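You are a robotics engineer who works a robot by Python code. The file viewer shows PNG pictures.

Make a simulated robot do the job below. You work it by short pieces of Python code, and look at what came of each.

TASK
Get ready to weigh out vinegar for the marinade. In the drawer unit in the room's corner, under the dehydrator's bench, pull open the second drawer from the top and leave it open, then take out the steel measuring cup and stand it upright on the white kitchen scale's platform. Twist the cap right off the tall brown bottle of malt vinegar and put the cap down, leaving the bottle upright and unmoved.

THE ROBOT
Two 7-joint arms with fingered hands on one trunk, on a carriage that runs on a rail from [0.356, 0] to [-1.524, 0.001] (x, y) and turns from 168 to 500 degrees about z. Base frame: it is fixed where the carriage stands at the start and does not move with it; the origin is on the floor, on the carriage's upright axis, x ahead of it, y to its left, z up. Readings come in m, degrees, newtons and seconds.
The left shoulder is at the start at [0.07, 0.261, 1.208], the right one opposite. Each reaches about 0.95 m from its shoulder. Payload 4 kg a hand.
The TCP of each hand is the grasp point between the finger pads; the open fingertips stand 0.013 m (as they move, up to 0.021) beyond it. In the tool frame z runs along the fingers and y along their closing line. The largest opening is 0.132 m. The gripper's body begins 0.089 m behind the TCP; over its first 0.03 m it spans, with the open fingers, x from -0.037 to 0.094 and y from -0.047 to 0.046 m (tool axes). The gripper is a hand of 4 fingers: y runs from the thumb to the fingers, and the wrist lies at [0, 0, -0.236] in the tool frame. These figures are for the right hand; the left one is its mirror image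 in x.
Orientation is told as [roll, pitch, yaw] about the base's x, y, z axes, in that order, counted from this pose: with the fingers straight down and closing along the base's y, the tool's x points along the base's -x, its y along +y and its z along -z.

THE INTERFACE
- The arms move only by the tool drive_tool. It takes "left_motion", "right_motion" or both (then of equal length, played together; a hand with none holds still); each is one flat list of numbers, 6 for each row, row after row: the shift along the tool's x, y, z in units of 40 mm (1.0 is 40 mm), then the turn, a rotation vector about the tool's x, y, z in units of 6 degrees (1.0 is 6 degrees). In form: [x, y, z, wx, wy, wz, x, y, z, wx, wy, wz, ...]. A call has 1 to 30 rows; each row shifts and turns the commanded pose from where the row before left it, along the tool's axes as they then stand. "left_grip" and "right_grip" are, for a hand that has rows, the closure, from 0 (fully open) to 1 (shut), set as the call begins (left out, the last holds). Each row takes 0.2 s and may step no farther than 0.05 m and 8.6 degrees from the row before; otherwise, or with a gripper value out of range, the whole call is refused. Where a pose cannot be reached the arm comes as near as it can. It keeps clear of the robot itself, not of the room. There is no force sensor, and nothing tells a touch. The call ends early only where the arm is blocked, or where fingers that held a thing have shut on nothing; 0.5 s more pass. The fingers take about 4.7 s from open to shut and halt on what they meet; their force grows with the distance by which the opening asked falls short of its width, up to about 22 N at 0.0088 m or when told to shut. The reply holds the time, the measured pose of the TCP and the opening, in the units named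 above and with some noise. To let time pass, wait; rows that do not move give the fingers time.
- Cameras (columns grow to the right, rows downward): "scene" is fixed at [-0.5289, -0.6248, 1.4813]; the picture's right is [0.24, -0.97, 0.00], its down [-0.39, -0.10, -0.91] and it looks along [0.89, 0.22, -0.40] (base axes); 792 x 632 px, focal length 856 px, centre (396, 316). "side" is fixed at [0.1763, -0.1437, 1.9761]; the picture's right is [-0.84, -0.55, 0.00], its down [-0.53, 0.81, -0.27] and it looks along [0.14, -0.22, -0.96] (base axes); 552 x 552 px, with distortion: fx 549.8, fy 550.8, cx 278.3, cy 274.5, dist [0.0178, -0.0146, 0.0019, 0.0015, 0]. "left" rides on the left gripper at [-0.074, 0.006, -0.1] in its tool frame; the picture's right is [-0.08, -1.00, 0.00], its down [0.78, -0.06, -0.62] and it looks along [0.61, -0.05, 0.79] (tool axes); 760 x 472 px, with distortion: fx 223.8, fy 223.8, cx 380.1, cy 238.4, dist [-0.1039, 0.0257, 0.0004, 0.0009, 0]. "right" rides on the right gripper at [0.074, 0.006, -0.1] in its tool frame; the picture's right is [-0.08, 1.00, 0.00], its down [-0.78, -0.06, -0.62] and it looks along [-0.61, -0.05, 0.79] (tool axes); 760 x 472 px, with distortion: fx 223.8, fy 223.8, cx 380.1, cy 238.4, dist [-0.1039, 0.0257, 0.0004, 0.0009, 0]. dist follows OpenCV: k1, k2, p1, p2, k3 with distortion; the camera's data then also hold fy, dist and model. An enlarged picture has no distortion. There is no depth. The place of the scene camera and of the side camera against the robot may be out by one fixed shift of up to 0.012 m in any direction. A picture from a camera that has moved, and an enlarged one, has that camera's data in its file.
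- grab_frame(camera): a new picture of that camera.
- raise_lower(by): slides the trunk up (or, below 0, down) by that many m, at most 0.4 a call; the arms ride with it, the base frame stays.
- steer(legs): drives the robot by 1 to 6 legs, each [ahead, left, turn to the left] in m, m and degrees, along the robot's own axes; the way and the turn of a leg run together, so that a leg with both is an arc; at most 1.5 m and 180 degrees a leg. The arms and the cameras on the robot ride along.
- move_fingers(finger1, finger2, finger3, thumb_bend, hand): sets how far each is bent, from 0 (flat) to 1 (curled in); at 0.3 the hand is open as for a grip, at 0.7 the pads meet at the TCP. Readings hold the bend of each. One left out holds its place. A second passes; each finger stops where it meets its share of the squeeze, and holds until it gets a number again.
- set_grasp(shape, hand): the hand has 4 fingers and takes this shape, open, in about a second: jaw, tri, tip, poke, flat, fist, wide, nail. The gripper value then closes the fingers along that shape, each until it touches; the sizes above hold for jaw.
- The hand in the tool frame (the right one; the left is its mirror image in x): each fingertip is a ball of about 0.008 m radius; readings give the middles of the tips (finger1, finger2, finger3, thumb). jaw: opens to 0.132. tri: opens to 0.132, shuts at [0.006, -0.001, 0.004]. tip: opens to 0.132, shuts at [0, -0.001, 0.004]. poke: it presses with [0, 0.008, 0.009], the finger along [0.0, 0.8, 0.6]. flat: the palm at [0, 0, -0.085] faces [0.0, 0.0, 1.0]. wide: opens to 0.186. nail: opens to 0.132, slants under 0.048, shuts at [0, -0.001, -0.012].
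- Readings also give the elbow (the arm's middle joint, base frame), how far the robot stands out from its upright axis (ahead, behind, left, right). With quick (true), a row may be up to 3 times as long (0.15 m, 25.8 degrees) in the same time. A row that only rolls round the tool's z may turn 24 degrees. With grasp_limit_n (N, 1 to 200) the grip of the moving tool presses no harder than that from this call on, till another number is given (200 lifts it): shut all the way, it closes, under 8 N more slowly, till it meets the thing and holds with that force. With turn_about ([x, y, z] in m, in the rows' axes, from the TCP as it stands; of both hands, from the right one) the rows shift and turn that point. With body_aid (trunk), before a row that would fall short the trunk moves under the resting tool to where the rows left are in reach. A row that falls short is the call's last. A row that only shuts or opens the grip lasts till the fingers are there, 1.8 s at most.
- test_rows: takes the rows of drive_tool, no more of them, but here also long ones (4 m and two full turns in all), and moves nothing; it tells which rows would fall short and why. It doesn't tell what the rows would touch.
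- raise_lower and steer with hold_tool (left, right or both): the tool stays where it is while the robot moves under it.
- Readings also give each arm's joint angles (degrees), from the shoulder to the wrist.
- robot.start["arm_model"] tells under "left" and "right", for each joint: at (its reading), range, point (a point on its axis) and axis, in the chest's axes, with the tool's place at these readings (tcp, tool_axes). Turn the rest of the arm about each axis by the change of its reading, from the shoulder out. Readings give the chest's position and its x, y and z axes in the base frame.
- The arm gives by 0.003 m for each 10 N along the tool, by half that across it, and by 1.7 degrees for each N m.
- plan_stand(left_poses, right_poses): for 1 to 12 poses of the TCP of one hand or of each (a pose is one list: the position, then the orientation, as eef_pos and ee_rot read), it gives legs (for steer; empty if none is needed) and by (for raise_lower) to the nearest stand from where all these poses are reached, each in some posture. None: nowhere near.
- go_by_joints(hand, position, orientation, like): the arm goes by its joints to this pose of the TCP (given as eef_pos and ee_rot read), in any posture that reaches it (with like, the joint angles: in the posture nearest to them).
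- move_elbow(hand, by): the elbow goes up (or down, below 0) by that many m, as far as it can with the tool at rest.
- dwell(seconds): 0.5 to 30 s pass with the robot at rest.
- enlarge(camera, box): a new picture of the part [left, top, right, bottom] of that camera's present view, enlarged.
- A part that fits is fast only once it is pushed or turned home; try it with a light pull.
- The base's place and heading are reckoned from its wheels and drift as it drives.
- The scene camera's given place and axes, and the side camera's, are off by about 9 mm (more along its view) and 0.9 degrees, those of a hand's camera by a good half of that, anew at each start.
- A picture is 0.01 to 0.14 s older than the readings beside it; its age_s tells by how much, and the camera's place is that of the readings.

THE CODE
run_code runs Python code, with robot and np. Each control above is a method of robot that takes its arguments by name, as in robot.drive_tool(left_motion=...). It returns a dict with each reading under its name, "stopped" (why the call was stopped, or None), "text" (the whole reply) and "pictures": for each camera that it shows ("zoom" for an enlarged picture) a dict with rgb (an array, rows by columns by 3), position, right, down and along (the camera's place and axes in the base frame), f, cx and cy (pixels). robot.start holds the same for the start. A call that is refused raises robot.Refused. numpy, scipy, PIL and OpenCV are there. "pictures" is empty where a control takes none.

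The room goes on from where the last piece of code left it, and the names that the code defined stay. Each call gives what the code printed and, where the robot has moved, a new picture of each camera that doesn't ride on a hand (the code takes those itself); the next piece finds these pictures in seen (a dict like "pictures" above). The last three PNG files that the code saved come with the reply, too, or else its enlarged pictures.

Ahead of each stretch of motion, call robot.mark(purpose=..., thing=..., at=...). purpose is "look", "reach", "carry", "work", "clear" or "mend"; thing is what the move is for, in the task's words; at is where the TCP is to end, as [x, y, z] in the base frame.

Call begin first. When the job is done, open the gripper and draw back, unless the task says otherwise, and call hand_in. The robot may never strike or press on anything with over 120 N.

Request:
begin()

```text
The code runs in /workdir/runs/start0.
clock: 0.0
left_eef_pos: [0.4077, -0.042, 1.3385]
left_ee_rot: [0.0, 0.0, 0.0]
left_gripper_width: 0.1319
left_shape: jaw
left_bend: [0.3, 0.3, 0.3, 0.3]
left_fingertips: [[-0.0225, 0.0747, 0.0052], [-0.0003, 0.074, 0.0049], [0.0227, 0.0737, 0.0054], [0.0002, -0.0761, 0.0043]]
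left_joint angles: [123.6, 3.2, -75.3, 69.1, -61.6, 115.0, -13.2]
left_elbow: [0.379, 0.2527, 1.4213]
right_eef_pos: [0.294, -0.3835, 1.3005]
right_ee_rot: [0.0, 0.0, 0.0]
right_gripper_width: 0.1318
right_shape: jaw
right_bend: [0.3, 0.3, 0.3, 0.3]
right_fingertips: [[0.0223, 0.0739, 0.0042], [-0.0003, 0.0741, 0.0056], [-0.0233, 0.0747, 0.0044], [-0.0003, -0.075, 0.0035]]
right_joint angles: [16.9, 124.5, 15.9, 110.6, -44.9, 105.8, 116.9]
right_elbow: [0.0367, -0.5647, 1.4271]
trunk travel left (down, up): [-0.685, 0.255]
robot x, y, heading: [-0.0006, 0.0012, 0.1]
stands out: [0.566, 1.734, 0.328, 0.647]
chest position: [0.0002, 0.0011, 1.2077]
chest axes: [[1.0, 0.0, 0.0], [0.0, 1.0, 0.0], [0.0, 0.0, 1.0]]
at 0 s; pictures: scene, side
```

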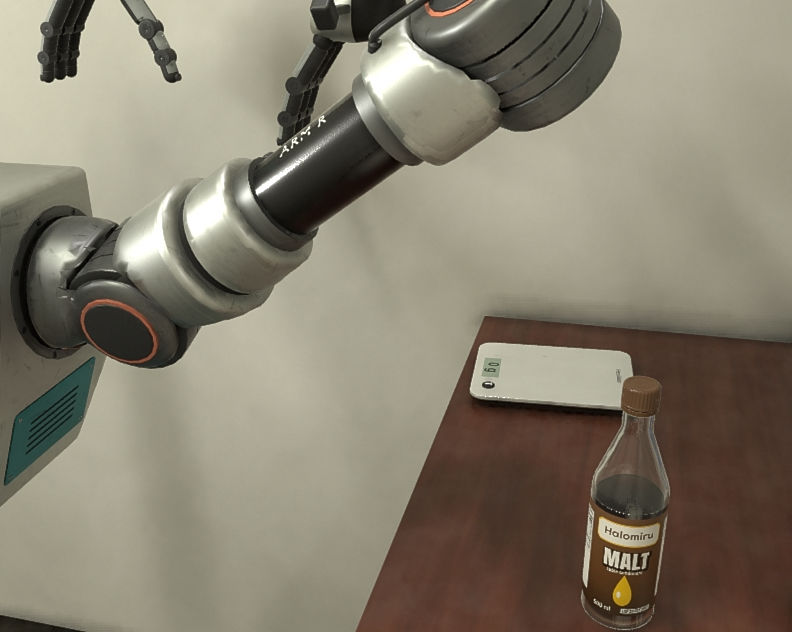

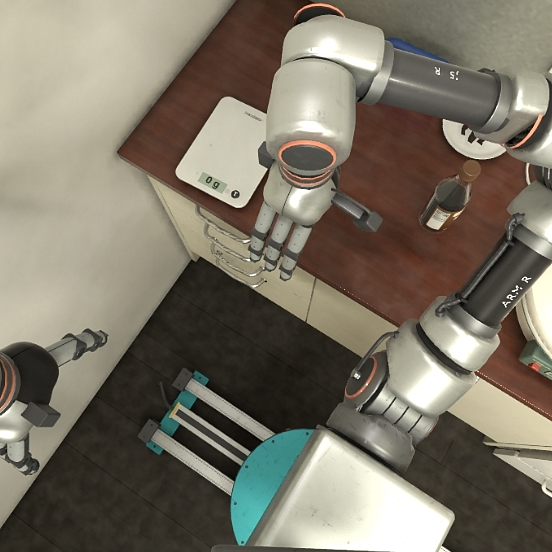

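```python
import json
from PIL import Image
s=robot.start
for k,v in s.items():
    if k not in('pictures','text'): print(k, v)
for c,p in s['pictures'].items():
    print(c,{k:v for k,v in p.items() if k!='rgb'})
P={}
for c in ['left','right']:
    r=robot.grab_frame(camera=c)
    p=r['pictures'][c]; P[c]=p
    print(c,{k:v for k,v in p.items() if k!='rgb'})
    Image.fromarray(p['rgb']).resize((1520,944),Image.LANCZOS).save(c+'.png')
```

```text
stopped None
clock 0.0
left_eef_pos [0.4077, -0.042, 1.3385]
left_ee_rot [0.0, 0.0, 0.0]
left_gripper_width 0.1319
left_shape jaw
left_bend [0.3, 0.3, 0.3, 0.3]
left_fingertips [[-0.0225, 0.0747, 0.0052], [-0.0003, 0.074, 0.0049], [0.0227, 0.0737, 0.0054], [0.0002, -0.0761, 0.0043]]
left_joint angles [123.6, 3.2, -75.3, 69.1, -61.6, 115.0, -13.2]
left_elbow [0.379, 0.2527, 1.4213]
right_eef_pos [0.294, -0.3835, 1.3005]
right_ee_rot [0.0, 0.0, 0.0]
right_gripper_width 0.1318
right_shape jaw
right_bend [0.3, 0.3, 0.3, 0.3]
right_fingertips [[0.0223, 0.0739, 0.0042], [-0.0003, 0.0741, 0.0056], [-0.0233, 0.0747, 0.0044], [-0.0003, -0.075, 0.0035]]
right_joint angles [16.9, 124.5, 15.9, 110.6, -44.9, 105.8, 116.9]
right_elbow [0.0367, -0.5647, 1.4271]
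trunk travel left (down, up) [-0.685, 0.255]
robot x, y, heading [-0.0006, 0.0012, 0.1]
stands out [0.566, 1.734, 0.328, 0.647]
chest position [0.0002, 0.0011, 1.2077]
chest axes [[1.0, 0.0, 0.0], [0.0, 1.0, 0.0], [0.0, 0.0, 1.0]]
arm_model {'left': {'at': [123.64, 3.25, -75.28, 69.12, -61.62, 115.01, -13.19], 'range': [[-66.0, 170.0], [-23.0, 147.0], [-147.0, 147.0], [2.0, 144.0], [-164.0, 164.0], [-115.0, 115.0], [-172.0, 172.0]], 'point': [[0.07, 0.1879, 0.0], [0.07, 0.261, 0.0], [0.1629, 0.2673, 0.0618], [0.3767, 0.2518, 0.2136], [0.4241, 0.171, 0.2719], [0.4076, -0.042, 0.3669], [0.4076, -0.042, 0.3119]], 'axis': [[0.0, -1.0, 0.0], [-0.5539, 0.0, 0.8326], [-0.8312, -0.0566, -0.553], [0.5477, -0.2537, -0.7973], [-0.2074, 0.882, -0.4231], [0.9735, 0.2288, -0.0003], [0.0002, 0.0004, 1.0]], 'slides': [False, False, False, False, False, False, False], 'tcp': [0.4076, -0.042, 0.1306], 'tool_axes': [[-1.0, -0.0007, 0.0002], [-0.0007, 1.0, -0.0004], [-0.0002, -0.0004, -1.0]]}, 'right': {'at': [16.85, 124.47, 15.88, 110.6, -44.92, 105.81, 116.91], 'range': [[-66.0, 170.0], [-23.0, 147.0], [-147.0, 147.0], [2.0, 144.0], [-164.0, 164.0], [-115.0, 115.0], [-172.0, 172.0]], 'point': [[0.07, -0.188, 0.0], [0.07, -0.2611, 0.0], [0.0517, -0.3532, 0.0605], [0.0357, -0.5634, 0.2173], [0.131, -0.5399, 0.2675], [0.2945, -0.3844, 0.3287], [0.2945, -0.3844, 0.2737]], 'axis': [[0.0, -1.0, 0.0], [-0.9571, 0.0, -0.2899], [-0.1641, -0.8245, 0.5416], [-0.4918, 0.5443, 0.6796], [0.8582, 0.435, 0.2726], [-0.4522, 0.8919, 0.0004], [0.0001, 0.0004, -1.0]], 'slides': [False, False, False, False, False, False, False], 'tcp': [0.2946, -0.3843, 0.0924], 'tool_axes': [[-1.0, 0.0003, -0.0001], [0.0003, 1.0, 0.0004], [0.0001, 0.0004, -1.0]]}}
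scene {'position': array([-0.5289, -0.6248,  1.4813]), 'right': array([ 0.2441, -0.9698,  0.    ]), 'down': array([-0.3926, -0.0988, -0.9144]), 'along': array([ 0.8867,  0.2232, -0.4049]), 'f': 856.0, 'cx': 396.0, 'cy': 316.0, 'age_s': 0.078}
right {'position': array([ 0.2214, -0.3769,  1.399 ]), 'right': array([ 7.850e-02,  9.969e-01, -1.000e-04]), 'down': array([ 0.7846, -0.0617,  0.6169]), 'along': array([ 0.615 , -0.0484, -0.7871]), 'f': 223.8, 'cx': 380.1, 'cy': 238.4, 'fy': 223.8, 'dist': array([-0.1039,  0.0257,  0.0004,  0.0009,  0.    ]), 'model': 'radial', 'age_s': 0.018}
left {'position': array([ 0.4812, -0.0357,  1.439 ]), 'right': array([ 0.0791, -0.9968, -0.0011]), 'down': array([-0.785 , -0.0629,  0.6162]), 'along': array([-0.6143, -0.0479, -0.7876]), 'f': 223.8, 'cx': 380.1, 'cy': 238.4, 'fy': 223.8, 'dist': array([-0.1039,  0.0257,  0.0004,  0.0009,  0.    ]), 'model': 'radial', 'age_s': 0.019}
side {'position': array([ 0.1763, -0.1437,  1.9761]), 'right': array([-0.8384, -0.545 ,  0.    ]), 'down': array([-0.5255,  0.8084, -0.2651]), 'along': array([ 0.1445, -0.2223, -0.9642]), 'f': 549.8, 'cx': 278.3, 'cy': 274.5, 'fy': 550.8, 'dist': array([ 0.0178, -0.0146,  0.0019,  0.0015,  0.    ]), 'model': 'radial', 'age_s': 0.112}
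left {'position': array([ 0.4812, -0.0357,  1.439 ]), 'right': array([ 0.0791, -0.9968, -0.0011]), 'down': array([-0.785 , -0.0629,  0.6162]), 'along': array([-0.6143, -0.0479, -0.7876]), 'f': 223.8, 'cx': 380.1, 'cy': 238.4, 'fy': 223.8, 'dist': array([-0.1039,  0.0257,  0.0004,  0.0009,  0.    ]), 'model': 'radial', 'age_s': 0.019}
right {'position': array([ 0.2214, -0.3769,  1.399 ]), 'right': array([ 7.850e-02,  9.969e-01, -1.000e-04]), 'down': array([ 0.7846, -0.0617,  0.6169]), 'along': array([ 0.615 , -0.0484, -0.7871]), 'f': 223.8, 'cx': 380.1, 'cy': 238.4, 'fy': 223.8, 'dist': array([-0.1039,  0.0257,  0.0004,  0.0009,  0.    ]), 'model': 'radial', 'age_s': 0.018}
at 0 s; pictures: left.png, right.png
```

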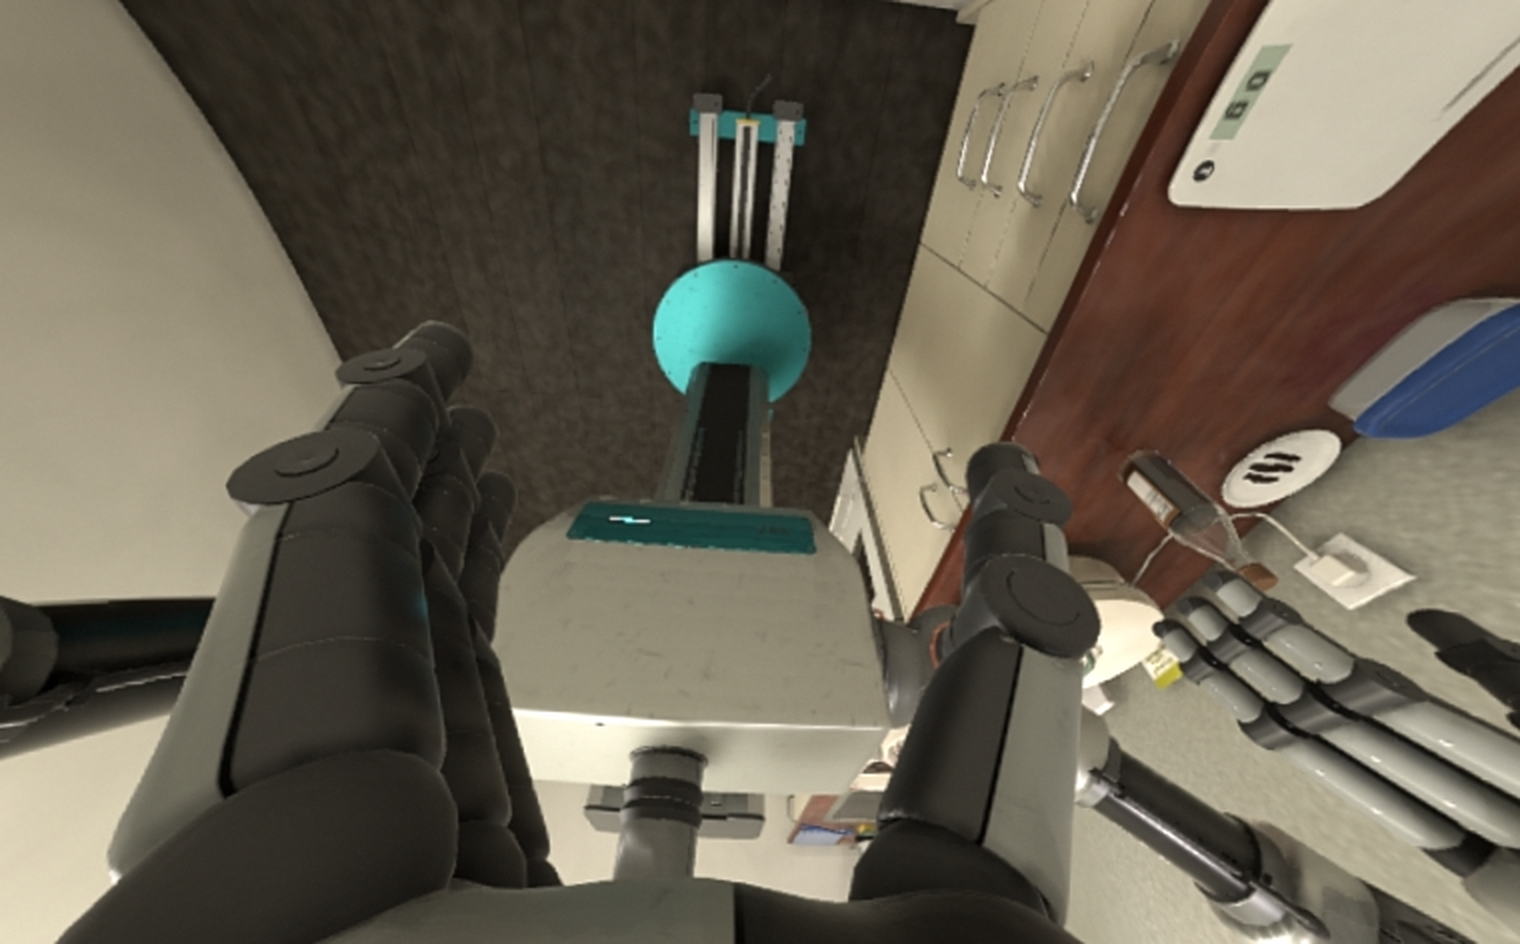

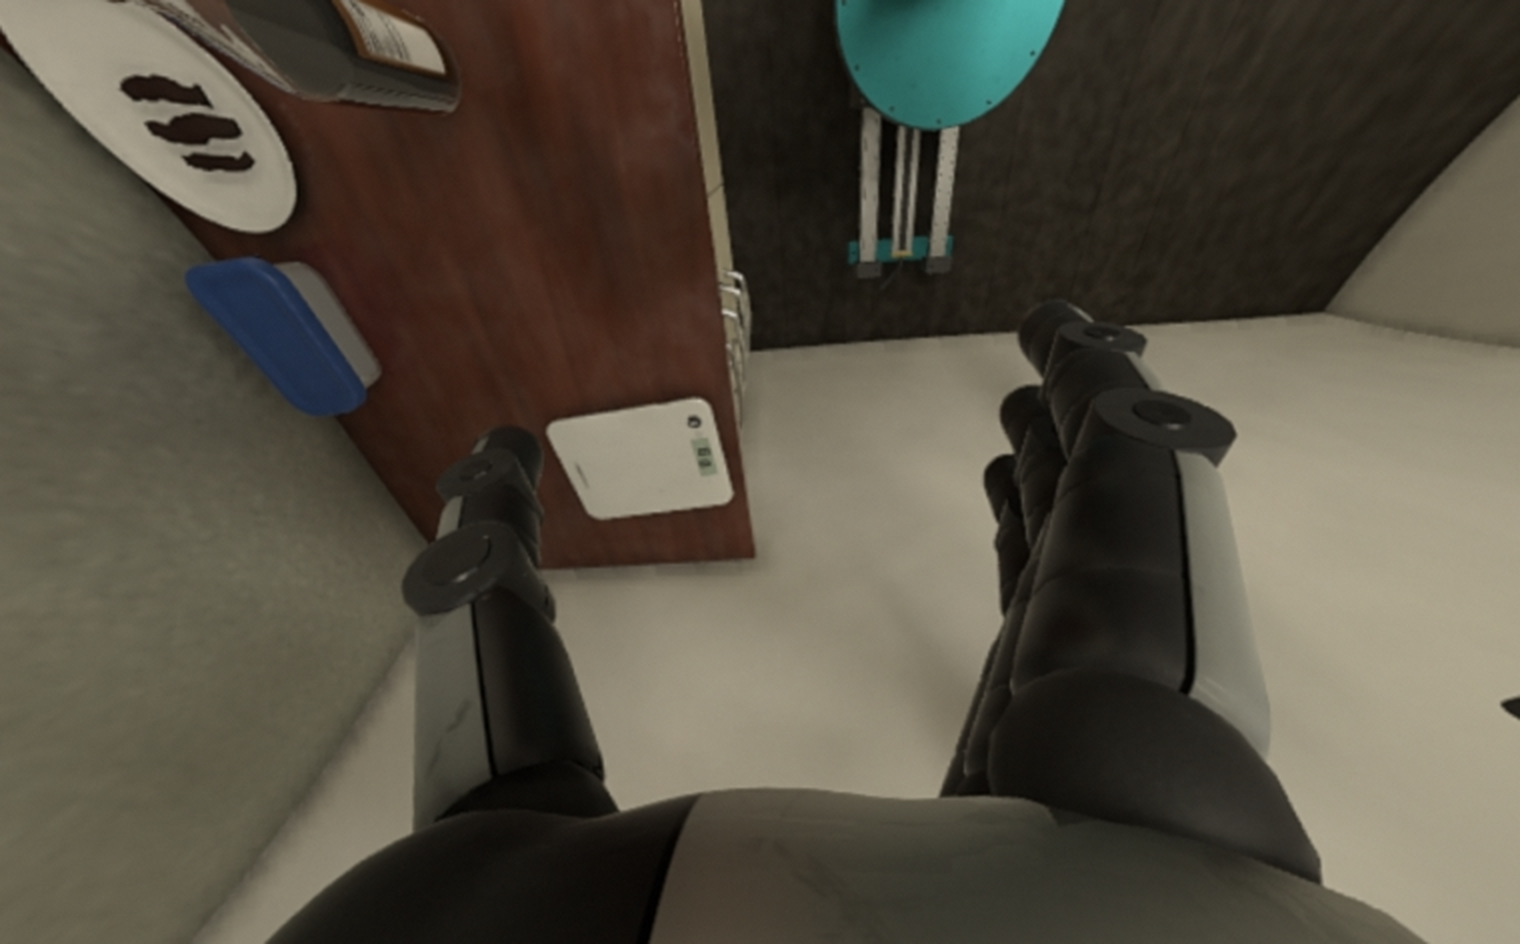

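```python
import cv2
from scipy.spatial.transform import Rotation as Rot
def ray(p,u,v):
    f=p['f'];fy=p.get('fy',f)
    if 'dist' in p and p['dist'] is not None:
        K=np.array([[f,0,p['cx']],[0,fy,p['cy']],[0,0,1.]])
        x,y=cv2.undistortPointsIter(np.array([[[u,v]]],float),K,np.array(p['dist'],float),None,None,(cv2.TERM_CRITERIA_COUNT|cv2.TERM_CRITERIA_EPS,100,1e-9))[0,0]
    else: x,y=(u-p['cx'])/f,(v-p['cy'])/fy
    d=np.array(p['along'])+x*np.array(p['right'])+y*np.array(p['down'])
    return np.array(p['position'],float),d/np.linalg.norm(d)
def proj(p,X):
    X=np.atleast_2d(np.array(X,float))-np.array(p['position'])
    c=np.stack([X@np.array(p['right']),X@np.array(p['down']),X@np.array(p['along'])],1)
    f=p['f'];fy=p.get('fy',f)
    K=np.array([[f,0,p['cx']],[0,fy,p['cy']],[0,0,1.]])
    d=np.array(p['dist'],float) if p.get('dist') is not None else np.zeros(5)
    return cv2.projectPoints(c,np.zeros(3),np.zeros(3),K,d)[0][:,0]
def tri(*obs):
    A=np.zeros((3,3));b=np.zeros(3);R=[]
    for p,u,v in obs:
        o,d=ray(p,u,v);M=np.eye(3)-np.outer(d,d);A+=M;b+=M@o;R.append((o,M))
    X=np.linalg.solve(A,b)
    return X.round(4),[round(float(np.linalg.norm(M@(X-o))),4) for o,M in R]
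def plane(p,u,v,ax,val):
    o,d=ray(p,u,v);return (o+d*(val-o[ax])/d[ax]).round(4)
Z={}
def zoom(c,box,name):
    r=robot.enlarge(camera=c,box=box);p=r['pictures']['zoom'];Z[name]=p
    Image.fromarray(p['rgb']).save(name+'.png');print(name,p['rgb'].shape,{k:v for k,v in p.items() if k!='rgb'});return p
P['scene']=s['pictures']['scene'];P['side']=s['pictures']['side']
P0=dict(P)
zoom('side',[160,170,300,310],'a1')
zoom('left',[460,0,620,130],'a2')
zoom('scene',[520,360,740,632],'a3')
```

```text
a1 (552, 552, 3) {'position': array([ 0.1763, -0.1437,  1.9761]), 'right': array([-0.8384, -0.545 ,  0.    ]), 'down': array([-0.5255,  0.8084, -0.2651]), 'along': array([ 0.1445, -0.2223, -0.9642]), 'f': 2167.6, 'cx': 466.5, 'cy': 411.9, 'age_s': 0.112}
a2 (473, 760, 3) {'position': array([ 0.4812, -0.0357,  1.439 ]), 'right': array([ 0.0791, -0.9968, -0.0011]), 'down': array([-0.785 , -0.0629,  0.6162]), 'along': array([-0.6143, -0.0479, -0.7876]), 'f': 687.3, 'cx': -157.2, 'cy': 818.0, 'age_s': 0.019}
a3 (632, 792, 3) {'position': array([-0.5289, -0.6248,  1.4813]), 'right': array([ 0.2441, -0.9698,  0.    ]), 'down': array([-0.3926, -0.0988, -0.9144]), 'along': array([ 0.8867,  0.2232, -0.4049]), 'f': 1988.8, 'cx': -128.1, 'cy': -102.2, 'age_s': 0.078}
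at 0 s; pictures: a1.png, a2.png, a3.png
```

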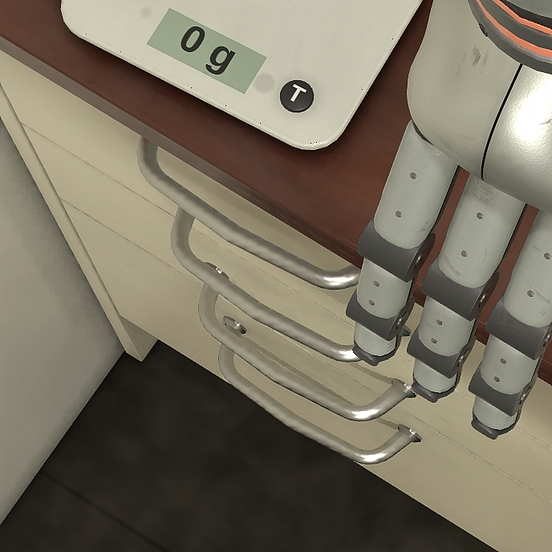

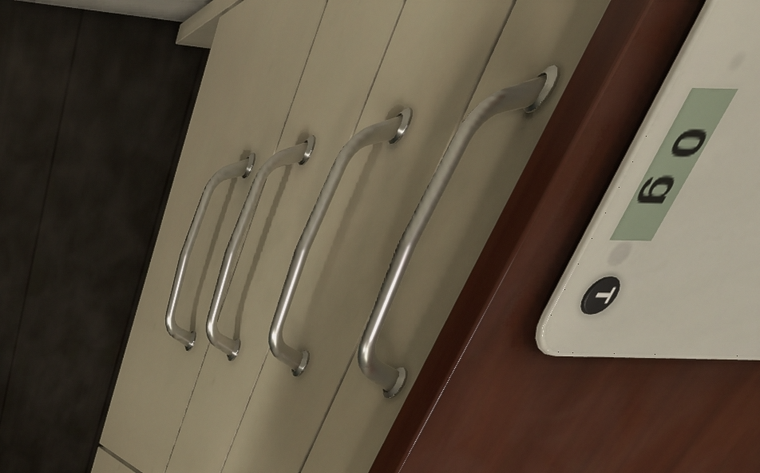

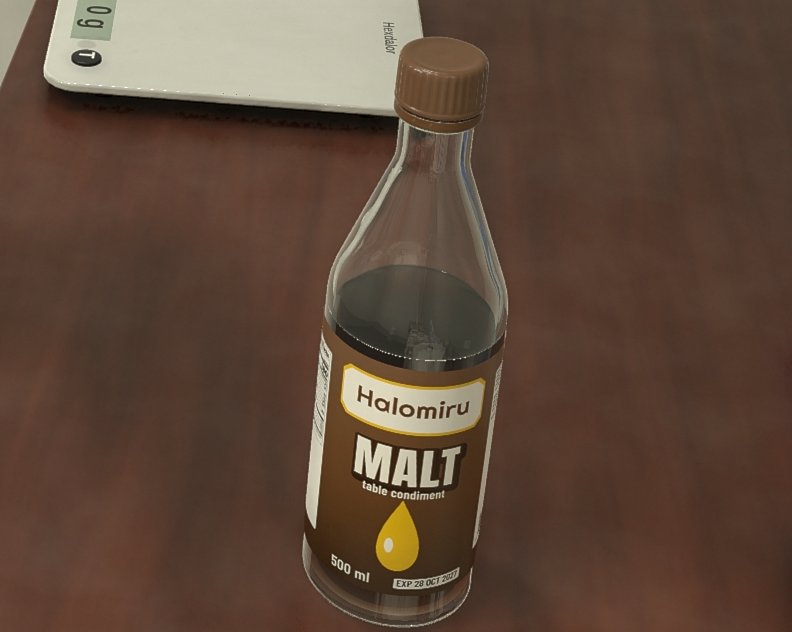

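```python
zoom('side',[400,110,552,262],'b1')
zoom('scene',[455,305,665,425],'b2')
zoom('side',[105,80,285,220],'b3')
```

```text
b1 (552, 552, 3) {'position': array([ 0.1763, -0.1437,  1.9761]), 'right': array([-0.8384, -0.545 ,  0.    ]), 'down': array([-0.5255,  0.8084, -0.2651]), 'along': array([ 0.1445, -0.2223, -0.9642]), 'f': 2002.8, 'cx': -440.9, 'cy': 597.4, 'age_s': 0.112}
b2 (632, 792, 3) {'position': array([-0.5289, -0.6248,  1.4813]), 'right': array([ 0.2441, -0.9698,  0.    ]), 'down': array([-0.3926, -0.0988, -0.9144]), 'along': array([ 0.8867,  0.2232, -0.4049]), 'f': 3228.2, 'cx': -222.5, 'cy': 131.2, 'age_s': 0.078}
b3 (552, 552, 3) {'position': array([ 0.1763, -0.1437,  1.9761]), 'right': array([-0.8384, -0.545 ,  0.    ]), 'down': array([-0.5255,  0.8084, -0.2651]), 'along': array([ 0.1445, -0.2223, -0.9642]), 'f': 1685.8, 'cx': 531.5, 'cy': 657.2, 'age_s': 0.112}
at 0 s; pictures: b1.png, b2.png, b3.png
```

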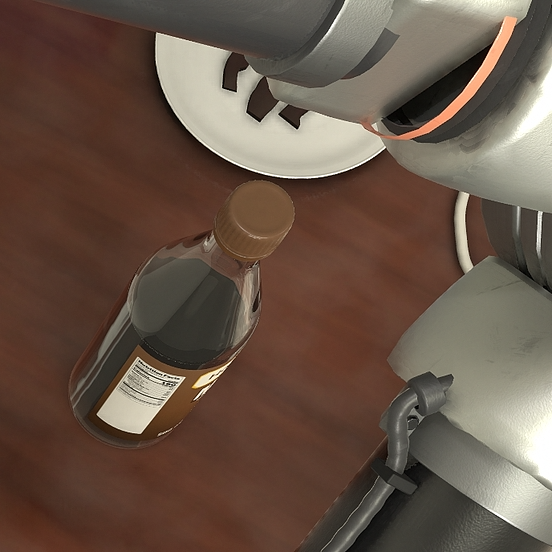

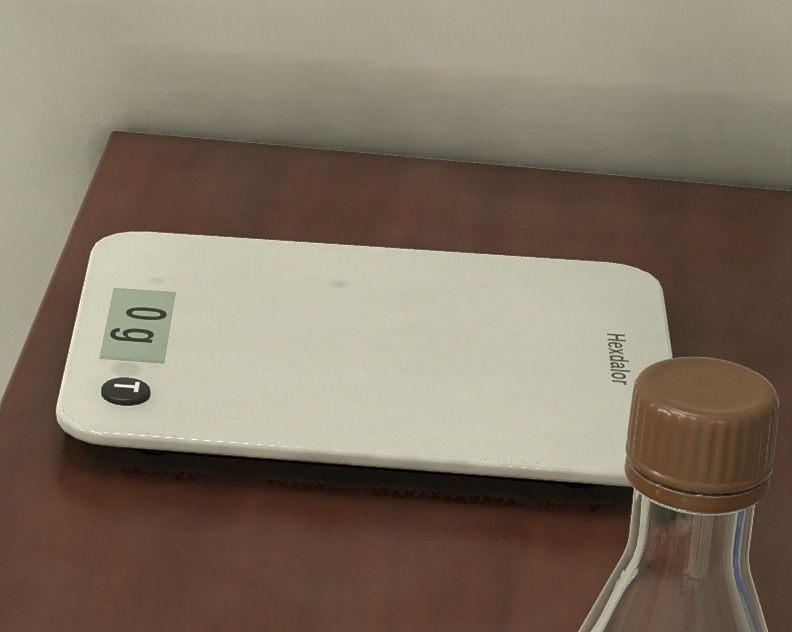

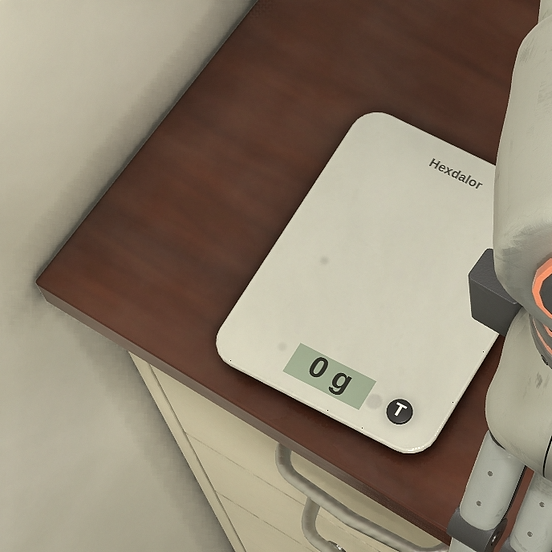

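```python
zoom('right',[255,120,395,295],'c1')
zoom('left',[520,190,720,370],'c2')
zoom('left',[370,200,570,440],'c3')
```

```text
c1 (473, 760, 3) {'position': array([ 0.2214, -0.3769,  1.399 ]), 'right': array([ 7.850e-02,  9.969e-01, -1.000e-04]), 'down': array([ 0.7846, -0.0617,  0.6169]), 'along': array([ 0.615 , -0.0484, -0.7871]), 'f': 572.2, 'cx': 530.5, 'cy': 321.9, 'age_s': 0.018}
c2 (473, 760, 3) {'position': array([ 0.4812, -0.0357,  1.439 ]), 'right': array([ 0.0791, -0.9968, -0.0011]), 'down': array([-0.785 , -0.0629,  0.6162]), 'along': array([-0.6143, -0.0479, -0.7876]), 'f': 529.0, 'cx': -231.4, 'cy': 126.7, 'age_s': 0.019}
c3 (473, 760, 3) {'position': array([ 0.4812, -0.0357,  1.439 ]), 'right': array([ 0.0791, -0.9968, -0.0011]), 'down': array([-0.785 , -0.0629,  0.6162]), 'along': array([-0.6143, -0.0479, -0.7876]), 'f': 398.1, 'cx': 202.0, 'cy': 73.5, 'age_s': 0.019}
at 0 s; pictures: c1.png, c2.png, c3.png
```

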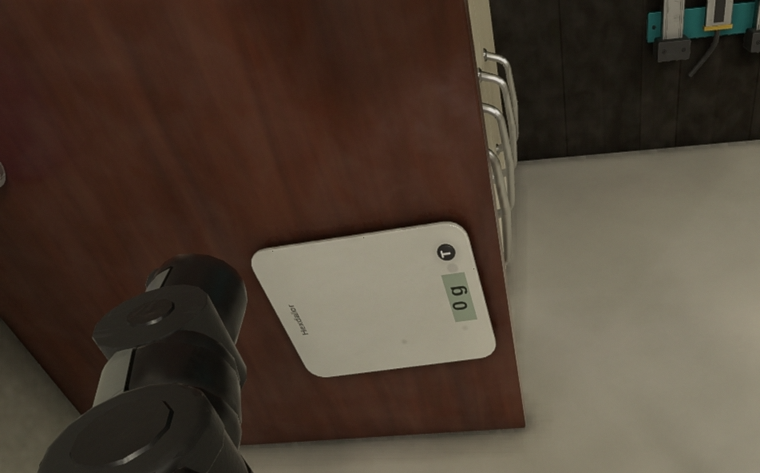

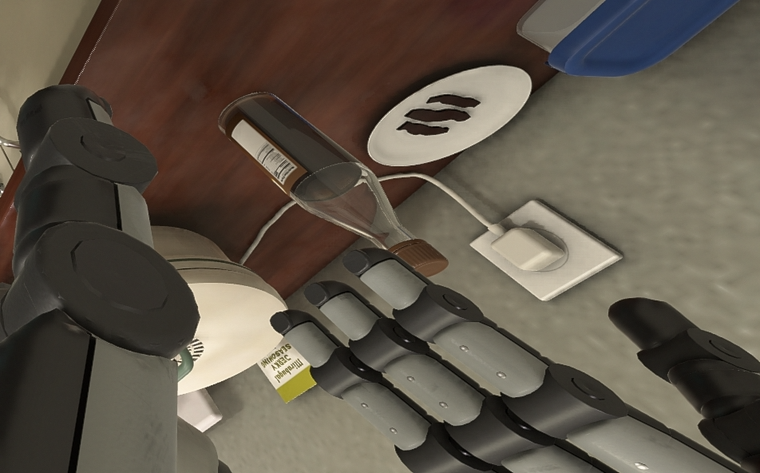

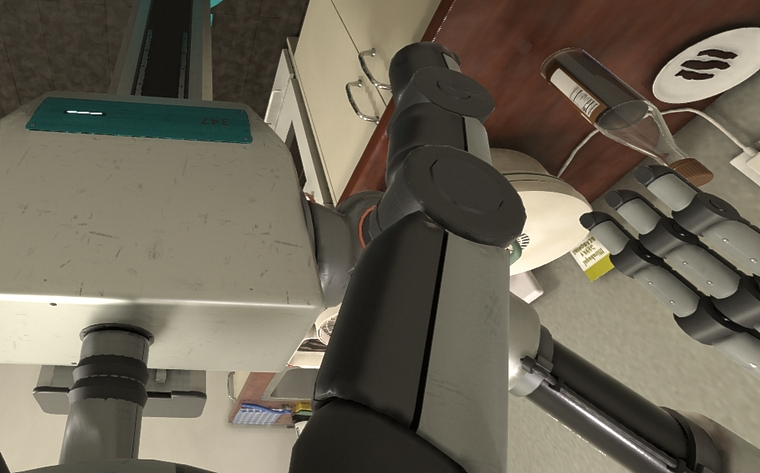

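```python
from scipy.optimize import least_squares
camof={'a1':'side','a2':'left','a3':'scene','b1':'side','b2':'scene','b3':'side','c1':'right','c2':'left','c3':'left'}
F={
'T':[('a1',297,96),('a2',600,295),('b2',126,390),('c1',446,252)],
'd_far_px':[('a1',166,8),('b2',175,292),('a2',738,89),('c1',454,322)],
'd_far_mx':[('a1',267,56),('b2',165,363),('a2',652,241),('c1',441,275)],
'd_near_mx':[('a1',247,94),('b2',99,359),('a2',610,239),('c1',464,272)],
'd_near_px':[('a1',147,44),('b2',113,288),('a2',691,88),('c1',477,320)],
'spot':[('b2',339,284),('b3',324,261),('c1',404,341)],
'corner':[('b2',112,131),('b3',36,283),('c1',525,427)],
'cap':[('b1',262,208),('b2',706,386)],
'h4m':[('a1',412,433),('a2',190,341),('c1',485,55)],
'h4p':[('a1',234,325),('a2',248,165)],
'h3m':[('a1',406,388),('a2',233,351)],
'h3p':[('a1',215,271),('a2',307,150)],
'hex':[('b2',617,359),('b3',456,174),('c1',298,319)],
}
for k,o in F.items(): print(k,tri(*[(Z[n],u,v) for n,u,v in o]))
cams=['scene','side','left','right']
def adj(p,d):
    q=dict(p);A=np.stack([p['right'],p['down'],p['along']],1)
    q['position']=np.array(p['position'])+A@d[:3]
    B=A@Rot.from_rotvec(d[3:]).as_matrix()
    q['right'],q['down'],q['along']=B.T
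    return q
names=list(F)
def res(x):
    D={c:x[6*i:6*i+6] for i,c in enumerate(cams)};X=x[24:].reshape(-1,3);r=[]
    for c in cams:
        sp,sr=(0.006,0.009) if c in('scene','side') else (0.003,0.005)
        r+=list(D[c][:3]/sp)+list(D[c][3:]/sr)
    for k,Xk in zip(names,X):
        for n,u,v in F[k]:
            r+=list((proj(adj(Z[n],D[camof[n]]),Xk)[0]-[u,v])/1.2)
    return np.array(r)
x0=np.concatenate([np.zeros(24)]+[tri(*[(Z[n],u,v) for n,u,v in F[k]])[0] for k in names])
sol=least_squares(res,x0,x_scale=0.01);x=sol.x
D={c:x[6*i:6*i+6] for i,c in enumerate(cams)}
print(sol.cost,{c:d.round(4) for c,d in D.items()})
for k,Xk in zip(names,x[24:].reshape(-1,3)):print(k,Xk.round(4))
```

```text
T (array([ 0.5079, -0.4881,  0.9162]), [0.0046, 0.0039, 0.0069, 0.006])
d_far_px (array([ 0.5953, -0.4941,  0.9153]), [0.0058, 0.0069, 0.0049, 0.0055])
d_far_mx (array([ 0.5341, -0.4986,  0.9159]), [0.0045, 0.0069, 0.0043, 0.0067])
d_near_mx (array([ 0.5322, -0.4746,  0.9154]), [0.0052, 0.0066, 0.0046, 0.0062])
d_near_px (array([ 0.5932, -0.47  ,  0.9153]), [0.0055, 0.007, 0.0046, 0.0063])
spot (array([ 0.6177, -0.5543,  0.9126]), [0.0086, 0.0044, 0.0052])
corner (array([ 0.7888, -0.4365,  0.893 ]), [0.0112, 0.0056, 0.0077])
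cap (array([ 0.133 , -0.6689,  1.1393]), [0.0016, 0.0016])
h4m (array([ 0.4494, -0.4743,  0.3807]), [0.0082, 0.0069, 0.0043])
h4p (array([ 0.6134, -0.4787,  0.3703]), [0.0077, 0.0077])
h3m (array([ 0.4491, -0.4814,  0.4888]), [0.0052, 0.0052])
h3p (array([ 0.6116, -0.4765,  0.5035]), [0.0068, 0.0068])
hex (array([ 0.578 , -0.6612,  0.9131]), [0.0081, 0.0042, 0.005])
14.883993758325158 {'scene': array([ 0.0001,  0.0032,  0.0016,  0.0033, -0.007 ,  0.001 ]), 'side': array([ 0.0037,  0.0016, -0.0011,  0.0035, -0.0066,  0.0117]), 'left': array([-0.0016, -0.    ,  0.0026, -0.0036,  0.0006, -0.0039]), 'right': array([-0.0011,  0.0039, -0.0005,  0.002 , -0.0056,  0.0029])}
T [ 0.5078 -0.4861  0.9184]
d_far_px [ 0.595  -0.492   0.9173]
d_far_mx [ 0.5339 -0.4967  0.9178]
d_near_mx [ 0.5321 -0.4727  0.9173]
d_near_px [ 0.5929 -0.4683  0.9171]
spot [ 0.6161 -0.5529  0.9176]
corner [ 0.7888 -0.437   0.8969]
cap [ 0.1318 -0.6647  1.1393]
h4m [ 0.4513 -0.4761  0.3751]
h4p [ 0.6138 -0.4743  0.3799]
h3m [ 0.4499 -0.4748  0.5031]
h3p [ 0.6129 -0.4743  0.5066]
hex [ 0.5751 -0.6587  0.9192]
at 0 s; pictures: none, as the robot has not moved
```

```python
A={n:adj(Z[n],D[camof[n]]) for n in Z}
a2=A['a2'];a1=A['a1']
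yf=-0.475
for nm,uv in dict(h2m=(300,362),h2p=(401,125),h1m=(395,382),h1p=(543,90),gap12a=(516,0),gap12b=(299,472),gap23a=(405,0),gap23b=(221,472),gap34a=(327,0),gap34b=(165,472),bot=(100,445),side=(140,472),botp=(217,20)).items(): print(nm,plane(a2,*uv,1,yf))
# bar lines: intersect planes from 2 cameras
def pl(p,a,b):
    o,d1=ray(p,*a);_,d2=ray(p,*b);n=np.cross(d1,d2);return o,n/np.linalg.norm(n)
def line2(p,a,b,q,c,d):
    o,n=pl(q,c,d);out=[]
    for uv in(a,b):
        oo,dd=ray(p,*uv);out.append((oo+dd*((o-oo)@n)/(dd@n)).round(4))
    return out
print('bar2',line2(a2,(337,170),(279,330),a1,(195,268),(325,346)))
print('bar1',line2(a2,(457,145),(368,340),a1,(165,185),(315,273)))
for z in (0.65,0.66,0.67):
    print(z,plane(a2,337,170,2,z),plane(a2,279,330,2,z),plane(a1,195,268,2,z),plane(a1,325,346,2,z))
print('scale')
for uv in [(250,252),(460,220),(499,355),(314,379)]: print(plane(A['c1'],*uv,2,0.918))
print('wall',plane(a1,123,350,2,0),plane(a1,0,522,2,0), plane(A['c1'],520,160,2,0),plane(A['c1'],759,140,2,0))
Pa={c:adj(P0[c],D[c]) for c in cams}
print('room corner',plane(Pa['right'],662,156,2,0))
print('edge',plane(Pa['scene'],357,630,2,0.897),plane(Pa['side'],551,412,2,0.897))
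print('plate',plane(A['b1'],290,178,2,0.91),plane(A['b1'],156,50,2,0.91))
print('dehyd',plane(Pa['side'],516,320,2,1.0),plane(Pa['side'],520,362,2,0.95))
print('box',plane(Pa['right'],190,187,2,0.9),plane(Pa['right'],152,131,2,0.9))
print('backwall',plane(Pa['right'],215,270,2,0.897))
# bottle profile
c=np.array([0.1318,-0.6647]);p=A['a3']
def vplane(p,u,v,c):
    o,d=ray(p,u,v);n=np.append(c-o[:2],0);n/=np.linalg.norm(n)
    X=o+d*((np.append(c,0)-o)@n)/(d@n);return round(float((X[:2]-c)@[n[1],-n[0]]),4),round(float(X[2]),4)
for uv in [(399,58),(490,62),(394,105),(486,108),(398,130),(473,138),(396,160),(471,165),(329,280),(507,295),(324,320),(507,330),(303,560),(472,575),(444,54)]: print(uv,vplane(p,*uv,c))
```

```text
h2m [ 0.451  -0.475   0.6457]
h2p [ 0.6126 -0.475   0.65  ]
h1m [ 0.4497 -0.475   0.7922]
h1p [ 0.6107 -0.475   0.7961]
gap12a [ 0.6636 -0.475   0.726 ]
gap12b [ 0.3698 -0.475   0.721 ]
gap23a [ 0.6939 -0.475   0.5804]
gap23b [ 0.3404 -0.475   0.5776]
gap34a [ 0.7239 -0.475   0.4364]
gap34b [ 0.3109 -0.475   0.4331]
bot [ 0.2947 -0.475   0.1534]
side [ 0.2942 -0.475   0.3517]
botp [ 0.7679 -0.475   0.1455]
bar2 [array([ 0.5826, -0.4366,  0.6514]), array([ 0.4737, -0.4358,  0.6598])]
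bar1 [array([ 0.5826, -0.4387,  0.7917]), array([ 0.4742, -0.4414,  0.7876])]
0.65 [ 0.5828 -0.4374  0.65  ] [ 0.4736 -0.4408  0.65  ] [ 0.5821 -0.437   0.65  ] [ 0.4816 -0.4379  0.65  ]
0.66 [ 0.5814 -0.4322  0.66  ] [ 0.4737 -0.4356  0.66  ] [ 0.579  -0.4348  0.66  ] [ 0.4793 -0.4357  0.66  ]
0.67 [ 0.5801 -0.4271  0.67  ] [ 0.4738 -0.4305  0.67  ] [ 0.5759 -0.4325  0.67  ] [ 0.4769 -0.4334  0.67  ]
scale
[ 0.4911 -0.6781  0.918 ]
[ 0.4735 -0.4672  0.918 ]
[ 0.6444 -0.4505  0.918 ]
[ 0.6637 -0.6697  0.918 ]
wall [ 0.7943 -0.4752  0.    ] [ 0.7952 -0.2754  0.    ] [ 0.791  -0.4567  0.    ] [0.7889 0.1406 0.    ]
room corner [0.7713 1.4579 0.    ]
edge [ 0.0475 -0.4369  0.897 ] [-0.2359 -0.4412  0.897 ]
plate [ 0.1158 -0.8331  0.91  ] [ 0.2215 -0.8661  0.91  ]
dehyd [-0.0778 -0.5252  1.    ] [-0.1309 -0.4777  0.95  ]
box [ 0.406  -0.8879  0.9   ] [ 0.2676 -0.897   0.9   ]
backwall [ 0.7073 -0.9917  0.897 ]
(399, 58) (-0.0153, 1.1355)
(490, 62) (0.0159, 1.1389)
(394, 105) (-0.0151, 1.1161)
(486, 108) (0.0167, 1.1203)
(398, 130) (-0.0127, 1.106)
(473, 138) (0.0137, 1.1073)
(396, 160) (-0.0122, 1.0933)
(471, 165) (0.0142, 1.0961)
(329, 280) (-0.0315, 1.0365)
(507, 295) (0.0331, 1.0433)
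(324, 320) (-0.0318, 1.0179)
(507, 330) (0.035, 1.0279)
(303, 560) (-0.0301, 0.8996)
(472, 575) (0.0357, 0.91)
(444, 54) (-0.0, 1.1396)
at 0 s; pictures: none, as the robot has not moved
```

```python
AM=s['arm_model']
R0=np.diag([-1.,1,-1])
def rpy2R(r): return Rot.from_euler('xyz',r,degrees=True).as_matrix()@R0
def R2rpy(R): return Rot.from_matrix(R@R0.T).as_euler('xyz',degrees=True)
def rv(a,t):
    a=np.array(a,float);a/=np.linalg.norm(a);K=np.array([[0,-a[2],a[1]],[a[2],0,-a[0]],[-a[1],a[0],0]])
    return np.eye(3)+np.sin(t)*K+(1-np.cos(t))*K@K
def Rz(d): return rv([0,0,1],np.radians(d))
def Rx(d): return rv([1,0,0],np.radians(d))
def Ry(d): return rv([0,1,0],np.radians(d))
def fk(h,q,st):
    m=AM[h];R=Rz(st[1]);t=np.array([st[0],0.001,st[2]]);pts=[];axs=[]
    for i in range(7):
        p=np.array(m['point'][i]);pts.append(R@p+t);axs.append(R@np.array(m['axis'][i]))
        Ri=rv(m['axis'][i],np.radians(q[i]-m['at'][i]));t=t+R@(p-Ri@p);R=R@Ri
    return R@np.array(m['tcp'])+t,R@np.array(m['tool_axes']).T,np.array(pts),np.array(axs)
def ik(h,p,R,st,q0,it=60,cen=0.0):
    q=np.array(q0,float);rg=np.array(AM[h]['range'])
    for k in range(it):
        pp,RR,pts,axs=fk(h,q,st)
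        e=np.concatenate([p-pp,0.3*Rot.from_matrix(R@RR.T).as_rotvec()])
        if np.linalg.norm(e)<2e-4 and k>2:break
        J=np.concatenate([np.cross(axs,pp-pts).T,0.3*axs.T]);w=np.ones(7)
        for _ in range(3):
            Jw=J*w;Ji=Jw.T@np.linalg.inv(Jw@Jw.T+1e-4*np.eye(6));dq=np.degrees(Ji@e)
            if k<3 and cen:
                u=(q-rg.mean(1))/(rg[:,1]-rg[:,0])*2
                dq+=w*((np.eye(7)-Ji@Jw)@(-cen*u**3))
            bad=((q+dq>rg[:,1])&(q>=rg[:,1]-1e-6))|((q+dq<rg[:,0])&(q<=rg[:,0]+1e-6))
            if not bad.any():break
            w[bad]=0
        dq*=min(1,15/max(1e-9,abs(dq).max()));q=np.clip(q+dq,rg[:,0],rg[:,1])
    return q,np.linalg.norm(e)
def frame(z,y):
    z=np.array(z,float);z/=np.linalg.norm(z);y=np.array(y,float);y-=z*(y@z);y/=np.linalg.norm(y);return np.stack([np.cross(y,z),y,z],1)
def sols(h,p,R,st,n=30):
    rg=np.array(AM[h]['range']);out=[];rs=np.random.RandomState(0)
    for i in range(n):
        q,e=ik(h,np.array(p),R,st,rg[:,0]+rs.rand(7)*(rg[:,1]-rg[:,0]))
        if e<1e-3: out.append((min((q-rg[:,0]).min(),(rg[:,1]-q).min()),q))
    out.sort(key=lambda a:-a[0]);return out
np.set_printoptions(suppress=True,precision=4,linewidth=160)
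st=(0.07,-80,1.208)
def show(nm,h,p,R,st,k=3):
    o=sols(h,p,R,st);print(nm,len(o))
    for m,q in o[:k]:print('   ',round(m),q.round(0),'elbow',fk(h,q,st)[2][3].round(2))
for tilt in (20,35):
  for sg in (1,-1):
    Rd=frame([0,-np.cos(np.radians(tilt)),-np.sin(np.radians(tilt))],[0,0,sg])
    show(f'handle {tilt} {sg}','left',[0.532,-0.44,0.649],Rd,st)
    show(f'pulled {tilt} {sg}','left',[0.532,-0.09,0.649],Rd,st)
show('scale','left',[0.57,-0.58,0.96],rpy2R([0,0,-80]),st)
show('cap','right',[0.132,-0.665,1.13],rpy2R([0,0,-80]),st)
show('hold','left',[0.132,-0.665,0.98],frame([-0.5,-0.866,0],[0.866,-0.5,0]),st)
```

```text
handle 20 1 18
    45 [-19.  22.  -9.  91.  13.   1.   5.] elbow [0.46 0.08 0.87]
    44 [ 13.  58. -68. 100. 117.  39. -57.] elbow [ 0.65 -0.03  0.99]
    43 [  37.   58. -102.   99.  121.   53.  -48.] elbow [ 0.66 -0.1   1.03]
pulled 20 1 25
    37 [-19.  68. -84. 104.  84.  78. -38.] elbow [0.66 0.09 1.05]
    26 [   7.   66. -117.  104.   92.   89.  -39.] elbow [0.66 0.03 1.03]
    18 [-46.  -5.  38.  82. -55.  59.  50.] elbow [0.28 0.22 0.93]
handle 20 -1 24
    67 [ 15.  57. -75.  77. -90. -39. -22.] elbow [ 0.64 -0.04  0.99]
    67 [  9.  55. -66.  77. -95. -35. -22.] elbow [ 0.63 -0.02  0.98]
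    45 [ -9.  49. -33.  99. 118.  20. 107.] elbow [0.6  0.04 0.95]
pulled 20 -1 25
    39 [ -24.   66.  -75.   80. -103.  -76.  -15.] elbow [0.65 0.1  1.04]
    31 [-15.  68. -89. 104.  86.  80. 141.] elbow [0.66 0.08 1.04]
    30 [-24.  68. -78. 104.  83.  76. 142.] elbow [0.66 0.1  1.05]
handle 35 1 19
    47 [-17.  32. -18.  97.  -3. -18.  32.] elbow [0.52 0.07 0.89]
    46 [-17.  29. -15.  98.   5. -20.  22.] elbow [0.5  0.08 0.89]
    38 [ 20.  61. -79.  87. -62. -28. 134.] elbow [ 0.66 -0.04  1.02]
pulled 35 1 18
    27 [  10.   75. -114.  117.  103.   72.  -46.] elbow [0.69 0.03 1.08]
    15 [   1.   74. -106.   93.  -87.  -69.  157.] elbow [0.68 0.04 1.07]
    15 [155. 106. 106.  93. -94. -61. 157.] elbow [0.67 0.09 1.08]
handle 35 -1 25
    57 [  4.  57. -57.  87. -61. -21. -57.] elbow [ 0.64 -0.    0.99]
    57 [ -3.  53. -45.  87. -58. -17. -68.] elbow [0.62 0.02 0.96]
    57 [ -6.  51. -41.  87. -55. -15. -73.] elbow [0.61 0.03 0.96]
pulled 35 -1 24
    45 [-21.  74. -79.  93. -93. -63. -23.] elbow [0.68 0.08 1.08]
    27 [-15.  76. -85. 117. 100.  65. 133.] elbow [0.68 0.07 1.09]
    27 [-31.  75. -67. 117.  98.  60. 132.] elbow [0.68 0.09 1.1 ]
scale 21
    23 [ 106.   43. -124.   63.  -69.   75.  -77.] elbow [ 0.62 -0.26  1.27]
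    19 [ 113.   42. -128.   86.  109.  -69.  125.] elbow [ 0.62 -0.26  1.3 ]
    15 [  76.   45.  -63.   62. -107.  100.  -76.] elbow [ 0.63 -0.26  1.15]
cap 3
    15 [105.   8. -93.  45. -78. 100. 128.] elbow [-0.13 -0.47  1.3 ]
    13 [ 120.    3. -134.   49.  -41.   84.  120.] elbow [-0.12 -0.44  1.38]
    4 [ 123.    1. -143.   50.  -31.   81.  117.] elbow [-0.11 -0.43  1.39]
hold 22
    33 [ 27.  13. -52.  97. -21. -19. 139.] elbow [ 0.43 -0.19  0.89]
    30 [  23.    8.  -29.   92. -134.   20. -115.] elbow [ 0.41 -0.18  0.88]
    25 [  25.   11.  -33.   93. -139.   19. -107.] elbow [ 0.43 -0.19  0.89]
at 0 s; pictures: none, as the robot has not moved
```

```python
robot.mark(purpose='reach',thing='second drawer from the top',at=[0.532,-0.44,0.649])
r=robot.steer(legs=[[0,0,-76]]);L=r
print(r['text'])
def grab(c,name=None,sc=2):
    global L
    r=robot.grab_frame(camera=c);p=r['pictures'][c];P[c]=p
    if name:
        Z[name]=p;im=Image.fromarray(p['rgb']);im.resize((im.width*sc,im.height*sc),Image.LANCZOS).save(name+'.png')
    return p
grab('left','l1');grab('right','r1')
```

```text
clock: 3.6
left_eef_pos: [0.0516, -0.4062, 1.3389]
left_ee_rot: [0.0, 0.0, -76.8]
left_gripper_width: 0.1319
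left_shape: jaw
left_bend: [0.3, 0.3, 0.3, 0.3]
left_fingertips: [[-0.0225, 0.0747, 0.0052], [-0.0003, 0.074, 0.0049], [0.0227, 0.0737, 0.0054], [0.0002, -0.0761, 0.0043]]
left_joint angles: [123.7, 3.2, -75.3, 69.1, -61.6, 115.0, -13.2]
left_elbow: [0.3315, -0.3085, 1.4218]
right_eef_pos: [-0.3066, -0.3751, 1.2999]
right_ee_rot: [0.1, -0.1, -76.7]
right_gripper_width: 0.1318
right_shape: jaw
right_bend: [0.3, 0.3, 0.3, 0.3]
right_fingertips: [[0.0223, 0.0739, 0.0042], [-0.0003, 0.0741, 0.0056], [-0.0233, 0.0747, 0.0044], [-0.0003, -0.075, 0.0035]]
right_joint angles: [16.9, 124.4, 15.9, 110.6, -44.9, 105.8, 116.9]
right_elbow: [-0.5397, -0.1644, 1.4216]
trunk travel left (down, up): [-0.685, 0.255]
robot x, y, heading: [-0.0009, 0.0, -76.7]
stands out: [0.516, 0.515, 0.579, 1.716]
chest position: [-0.0003, 0.0012, 1.2077]
chest axes: [[0.2282, -0.9736, 0.0002], [0.9736, 0.2282, 0.0004], [-0.0004, 0.0001, 1.0]]
at 4 s; pictures: scene, side, l1.png, r1.png
```

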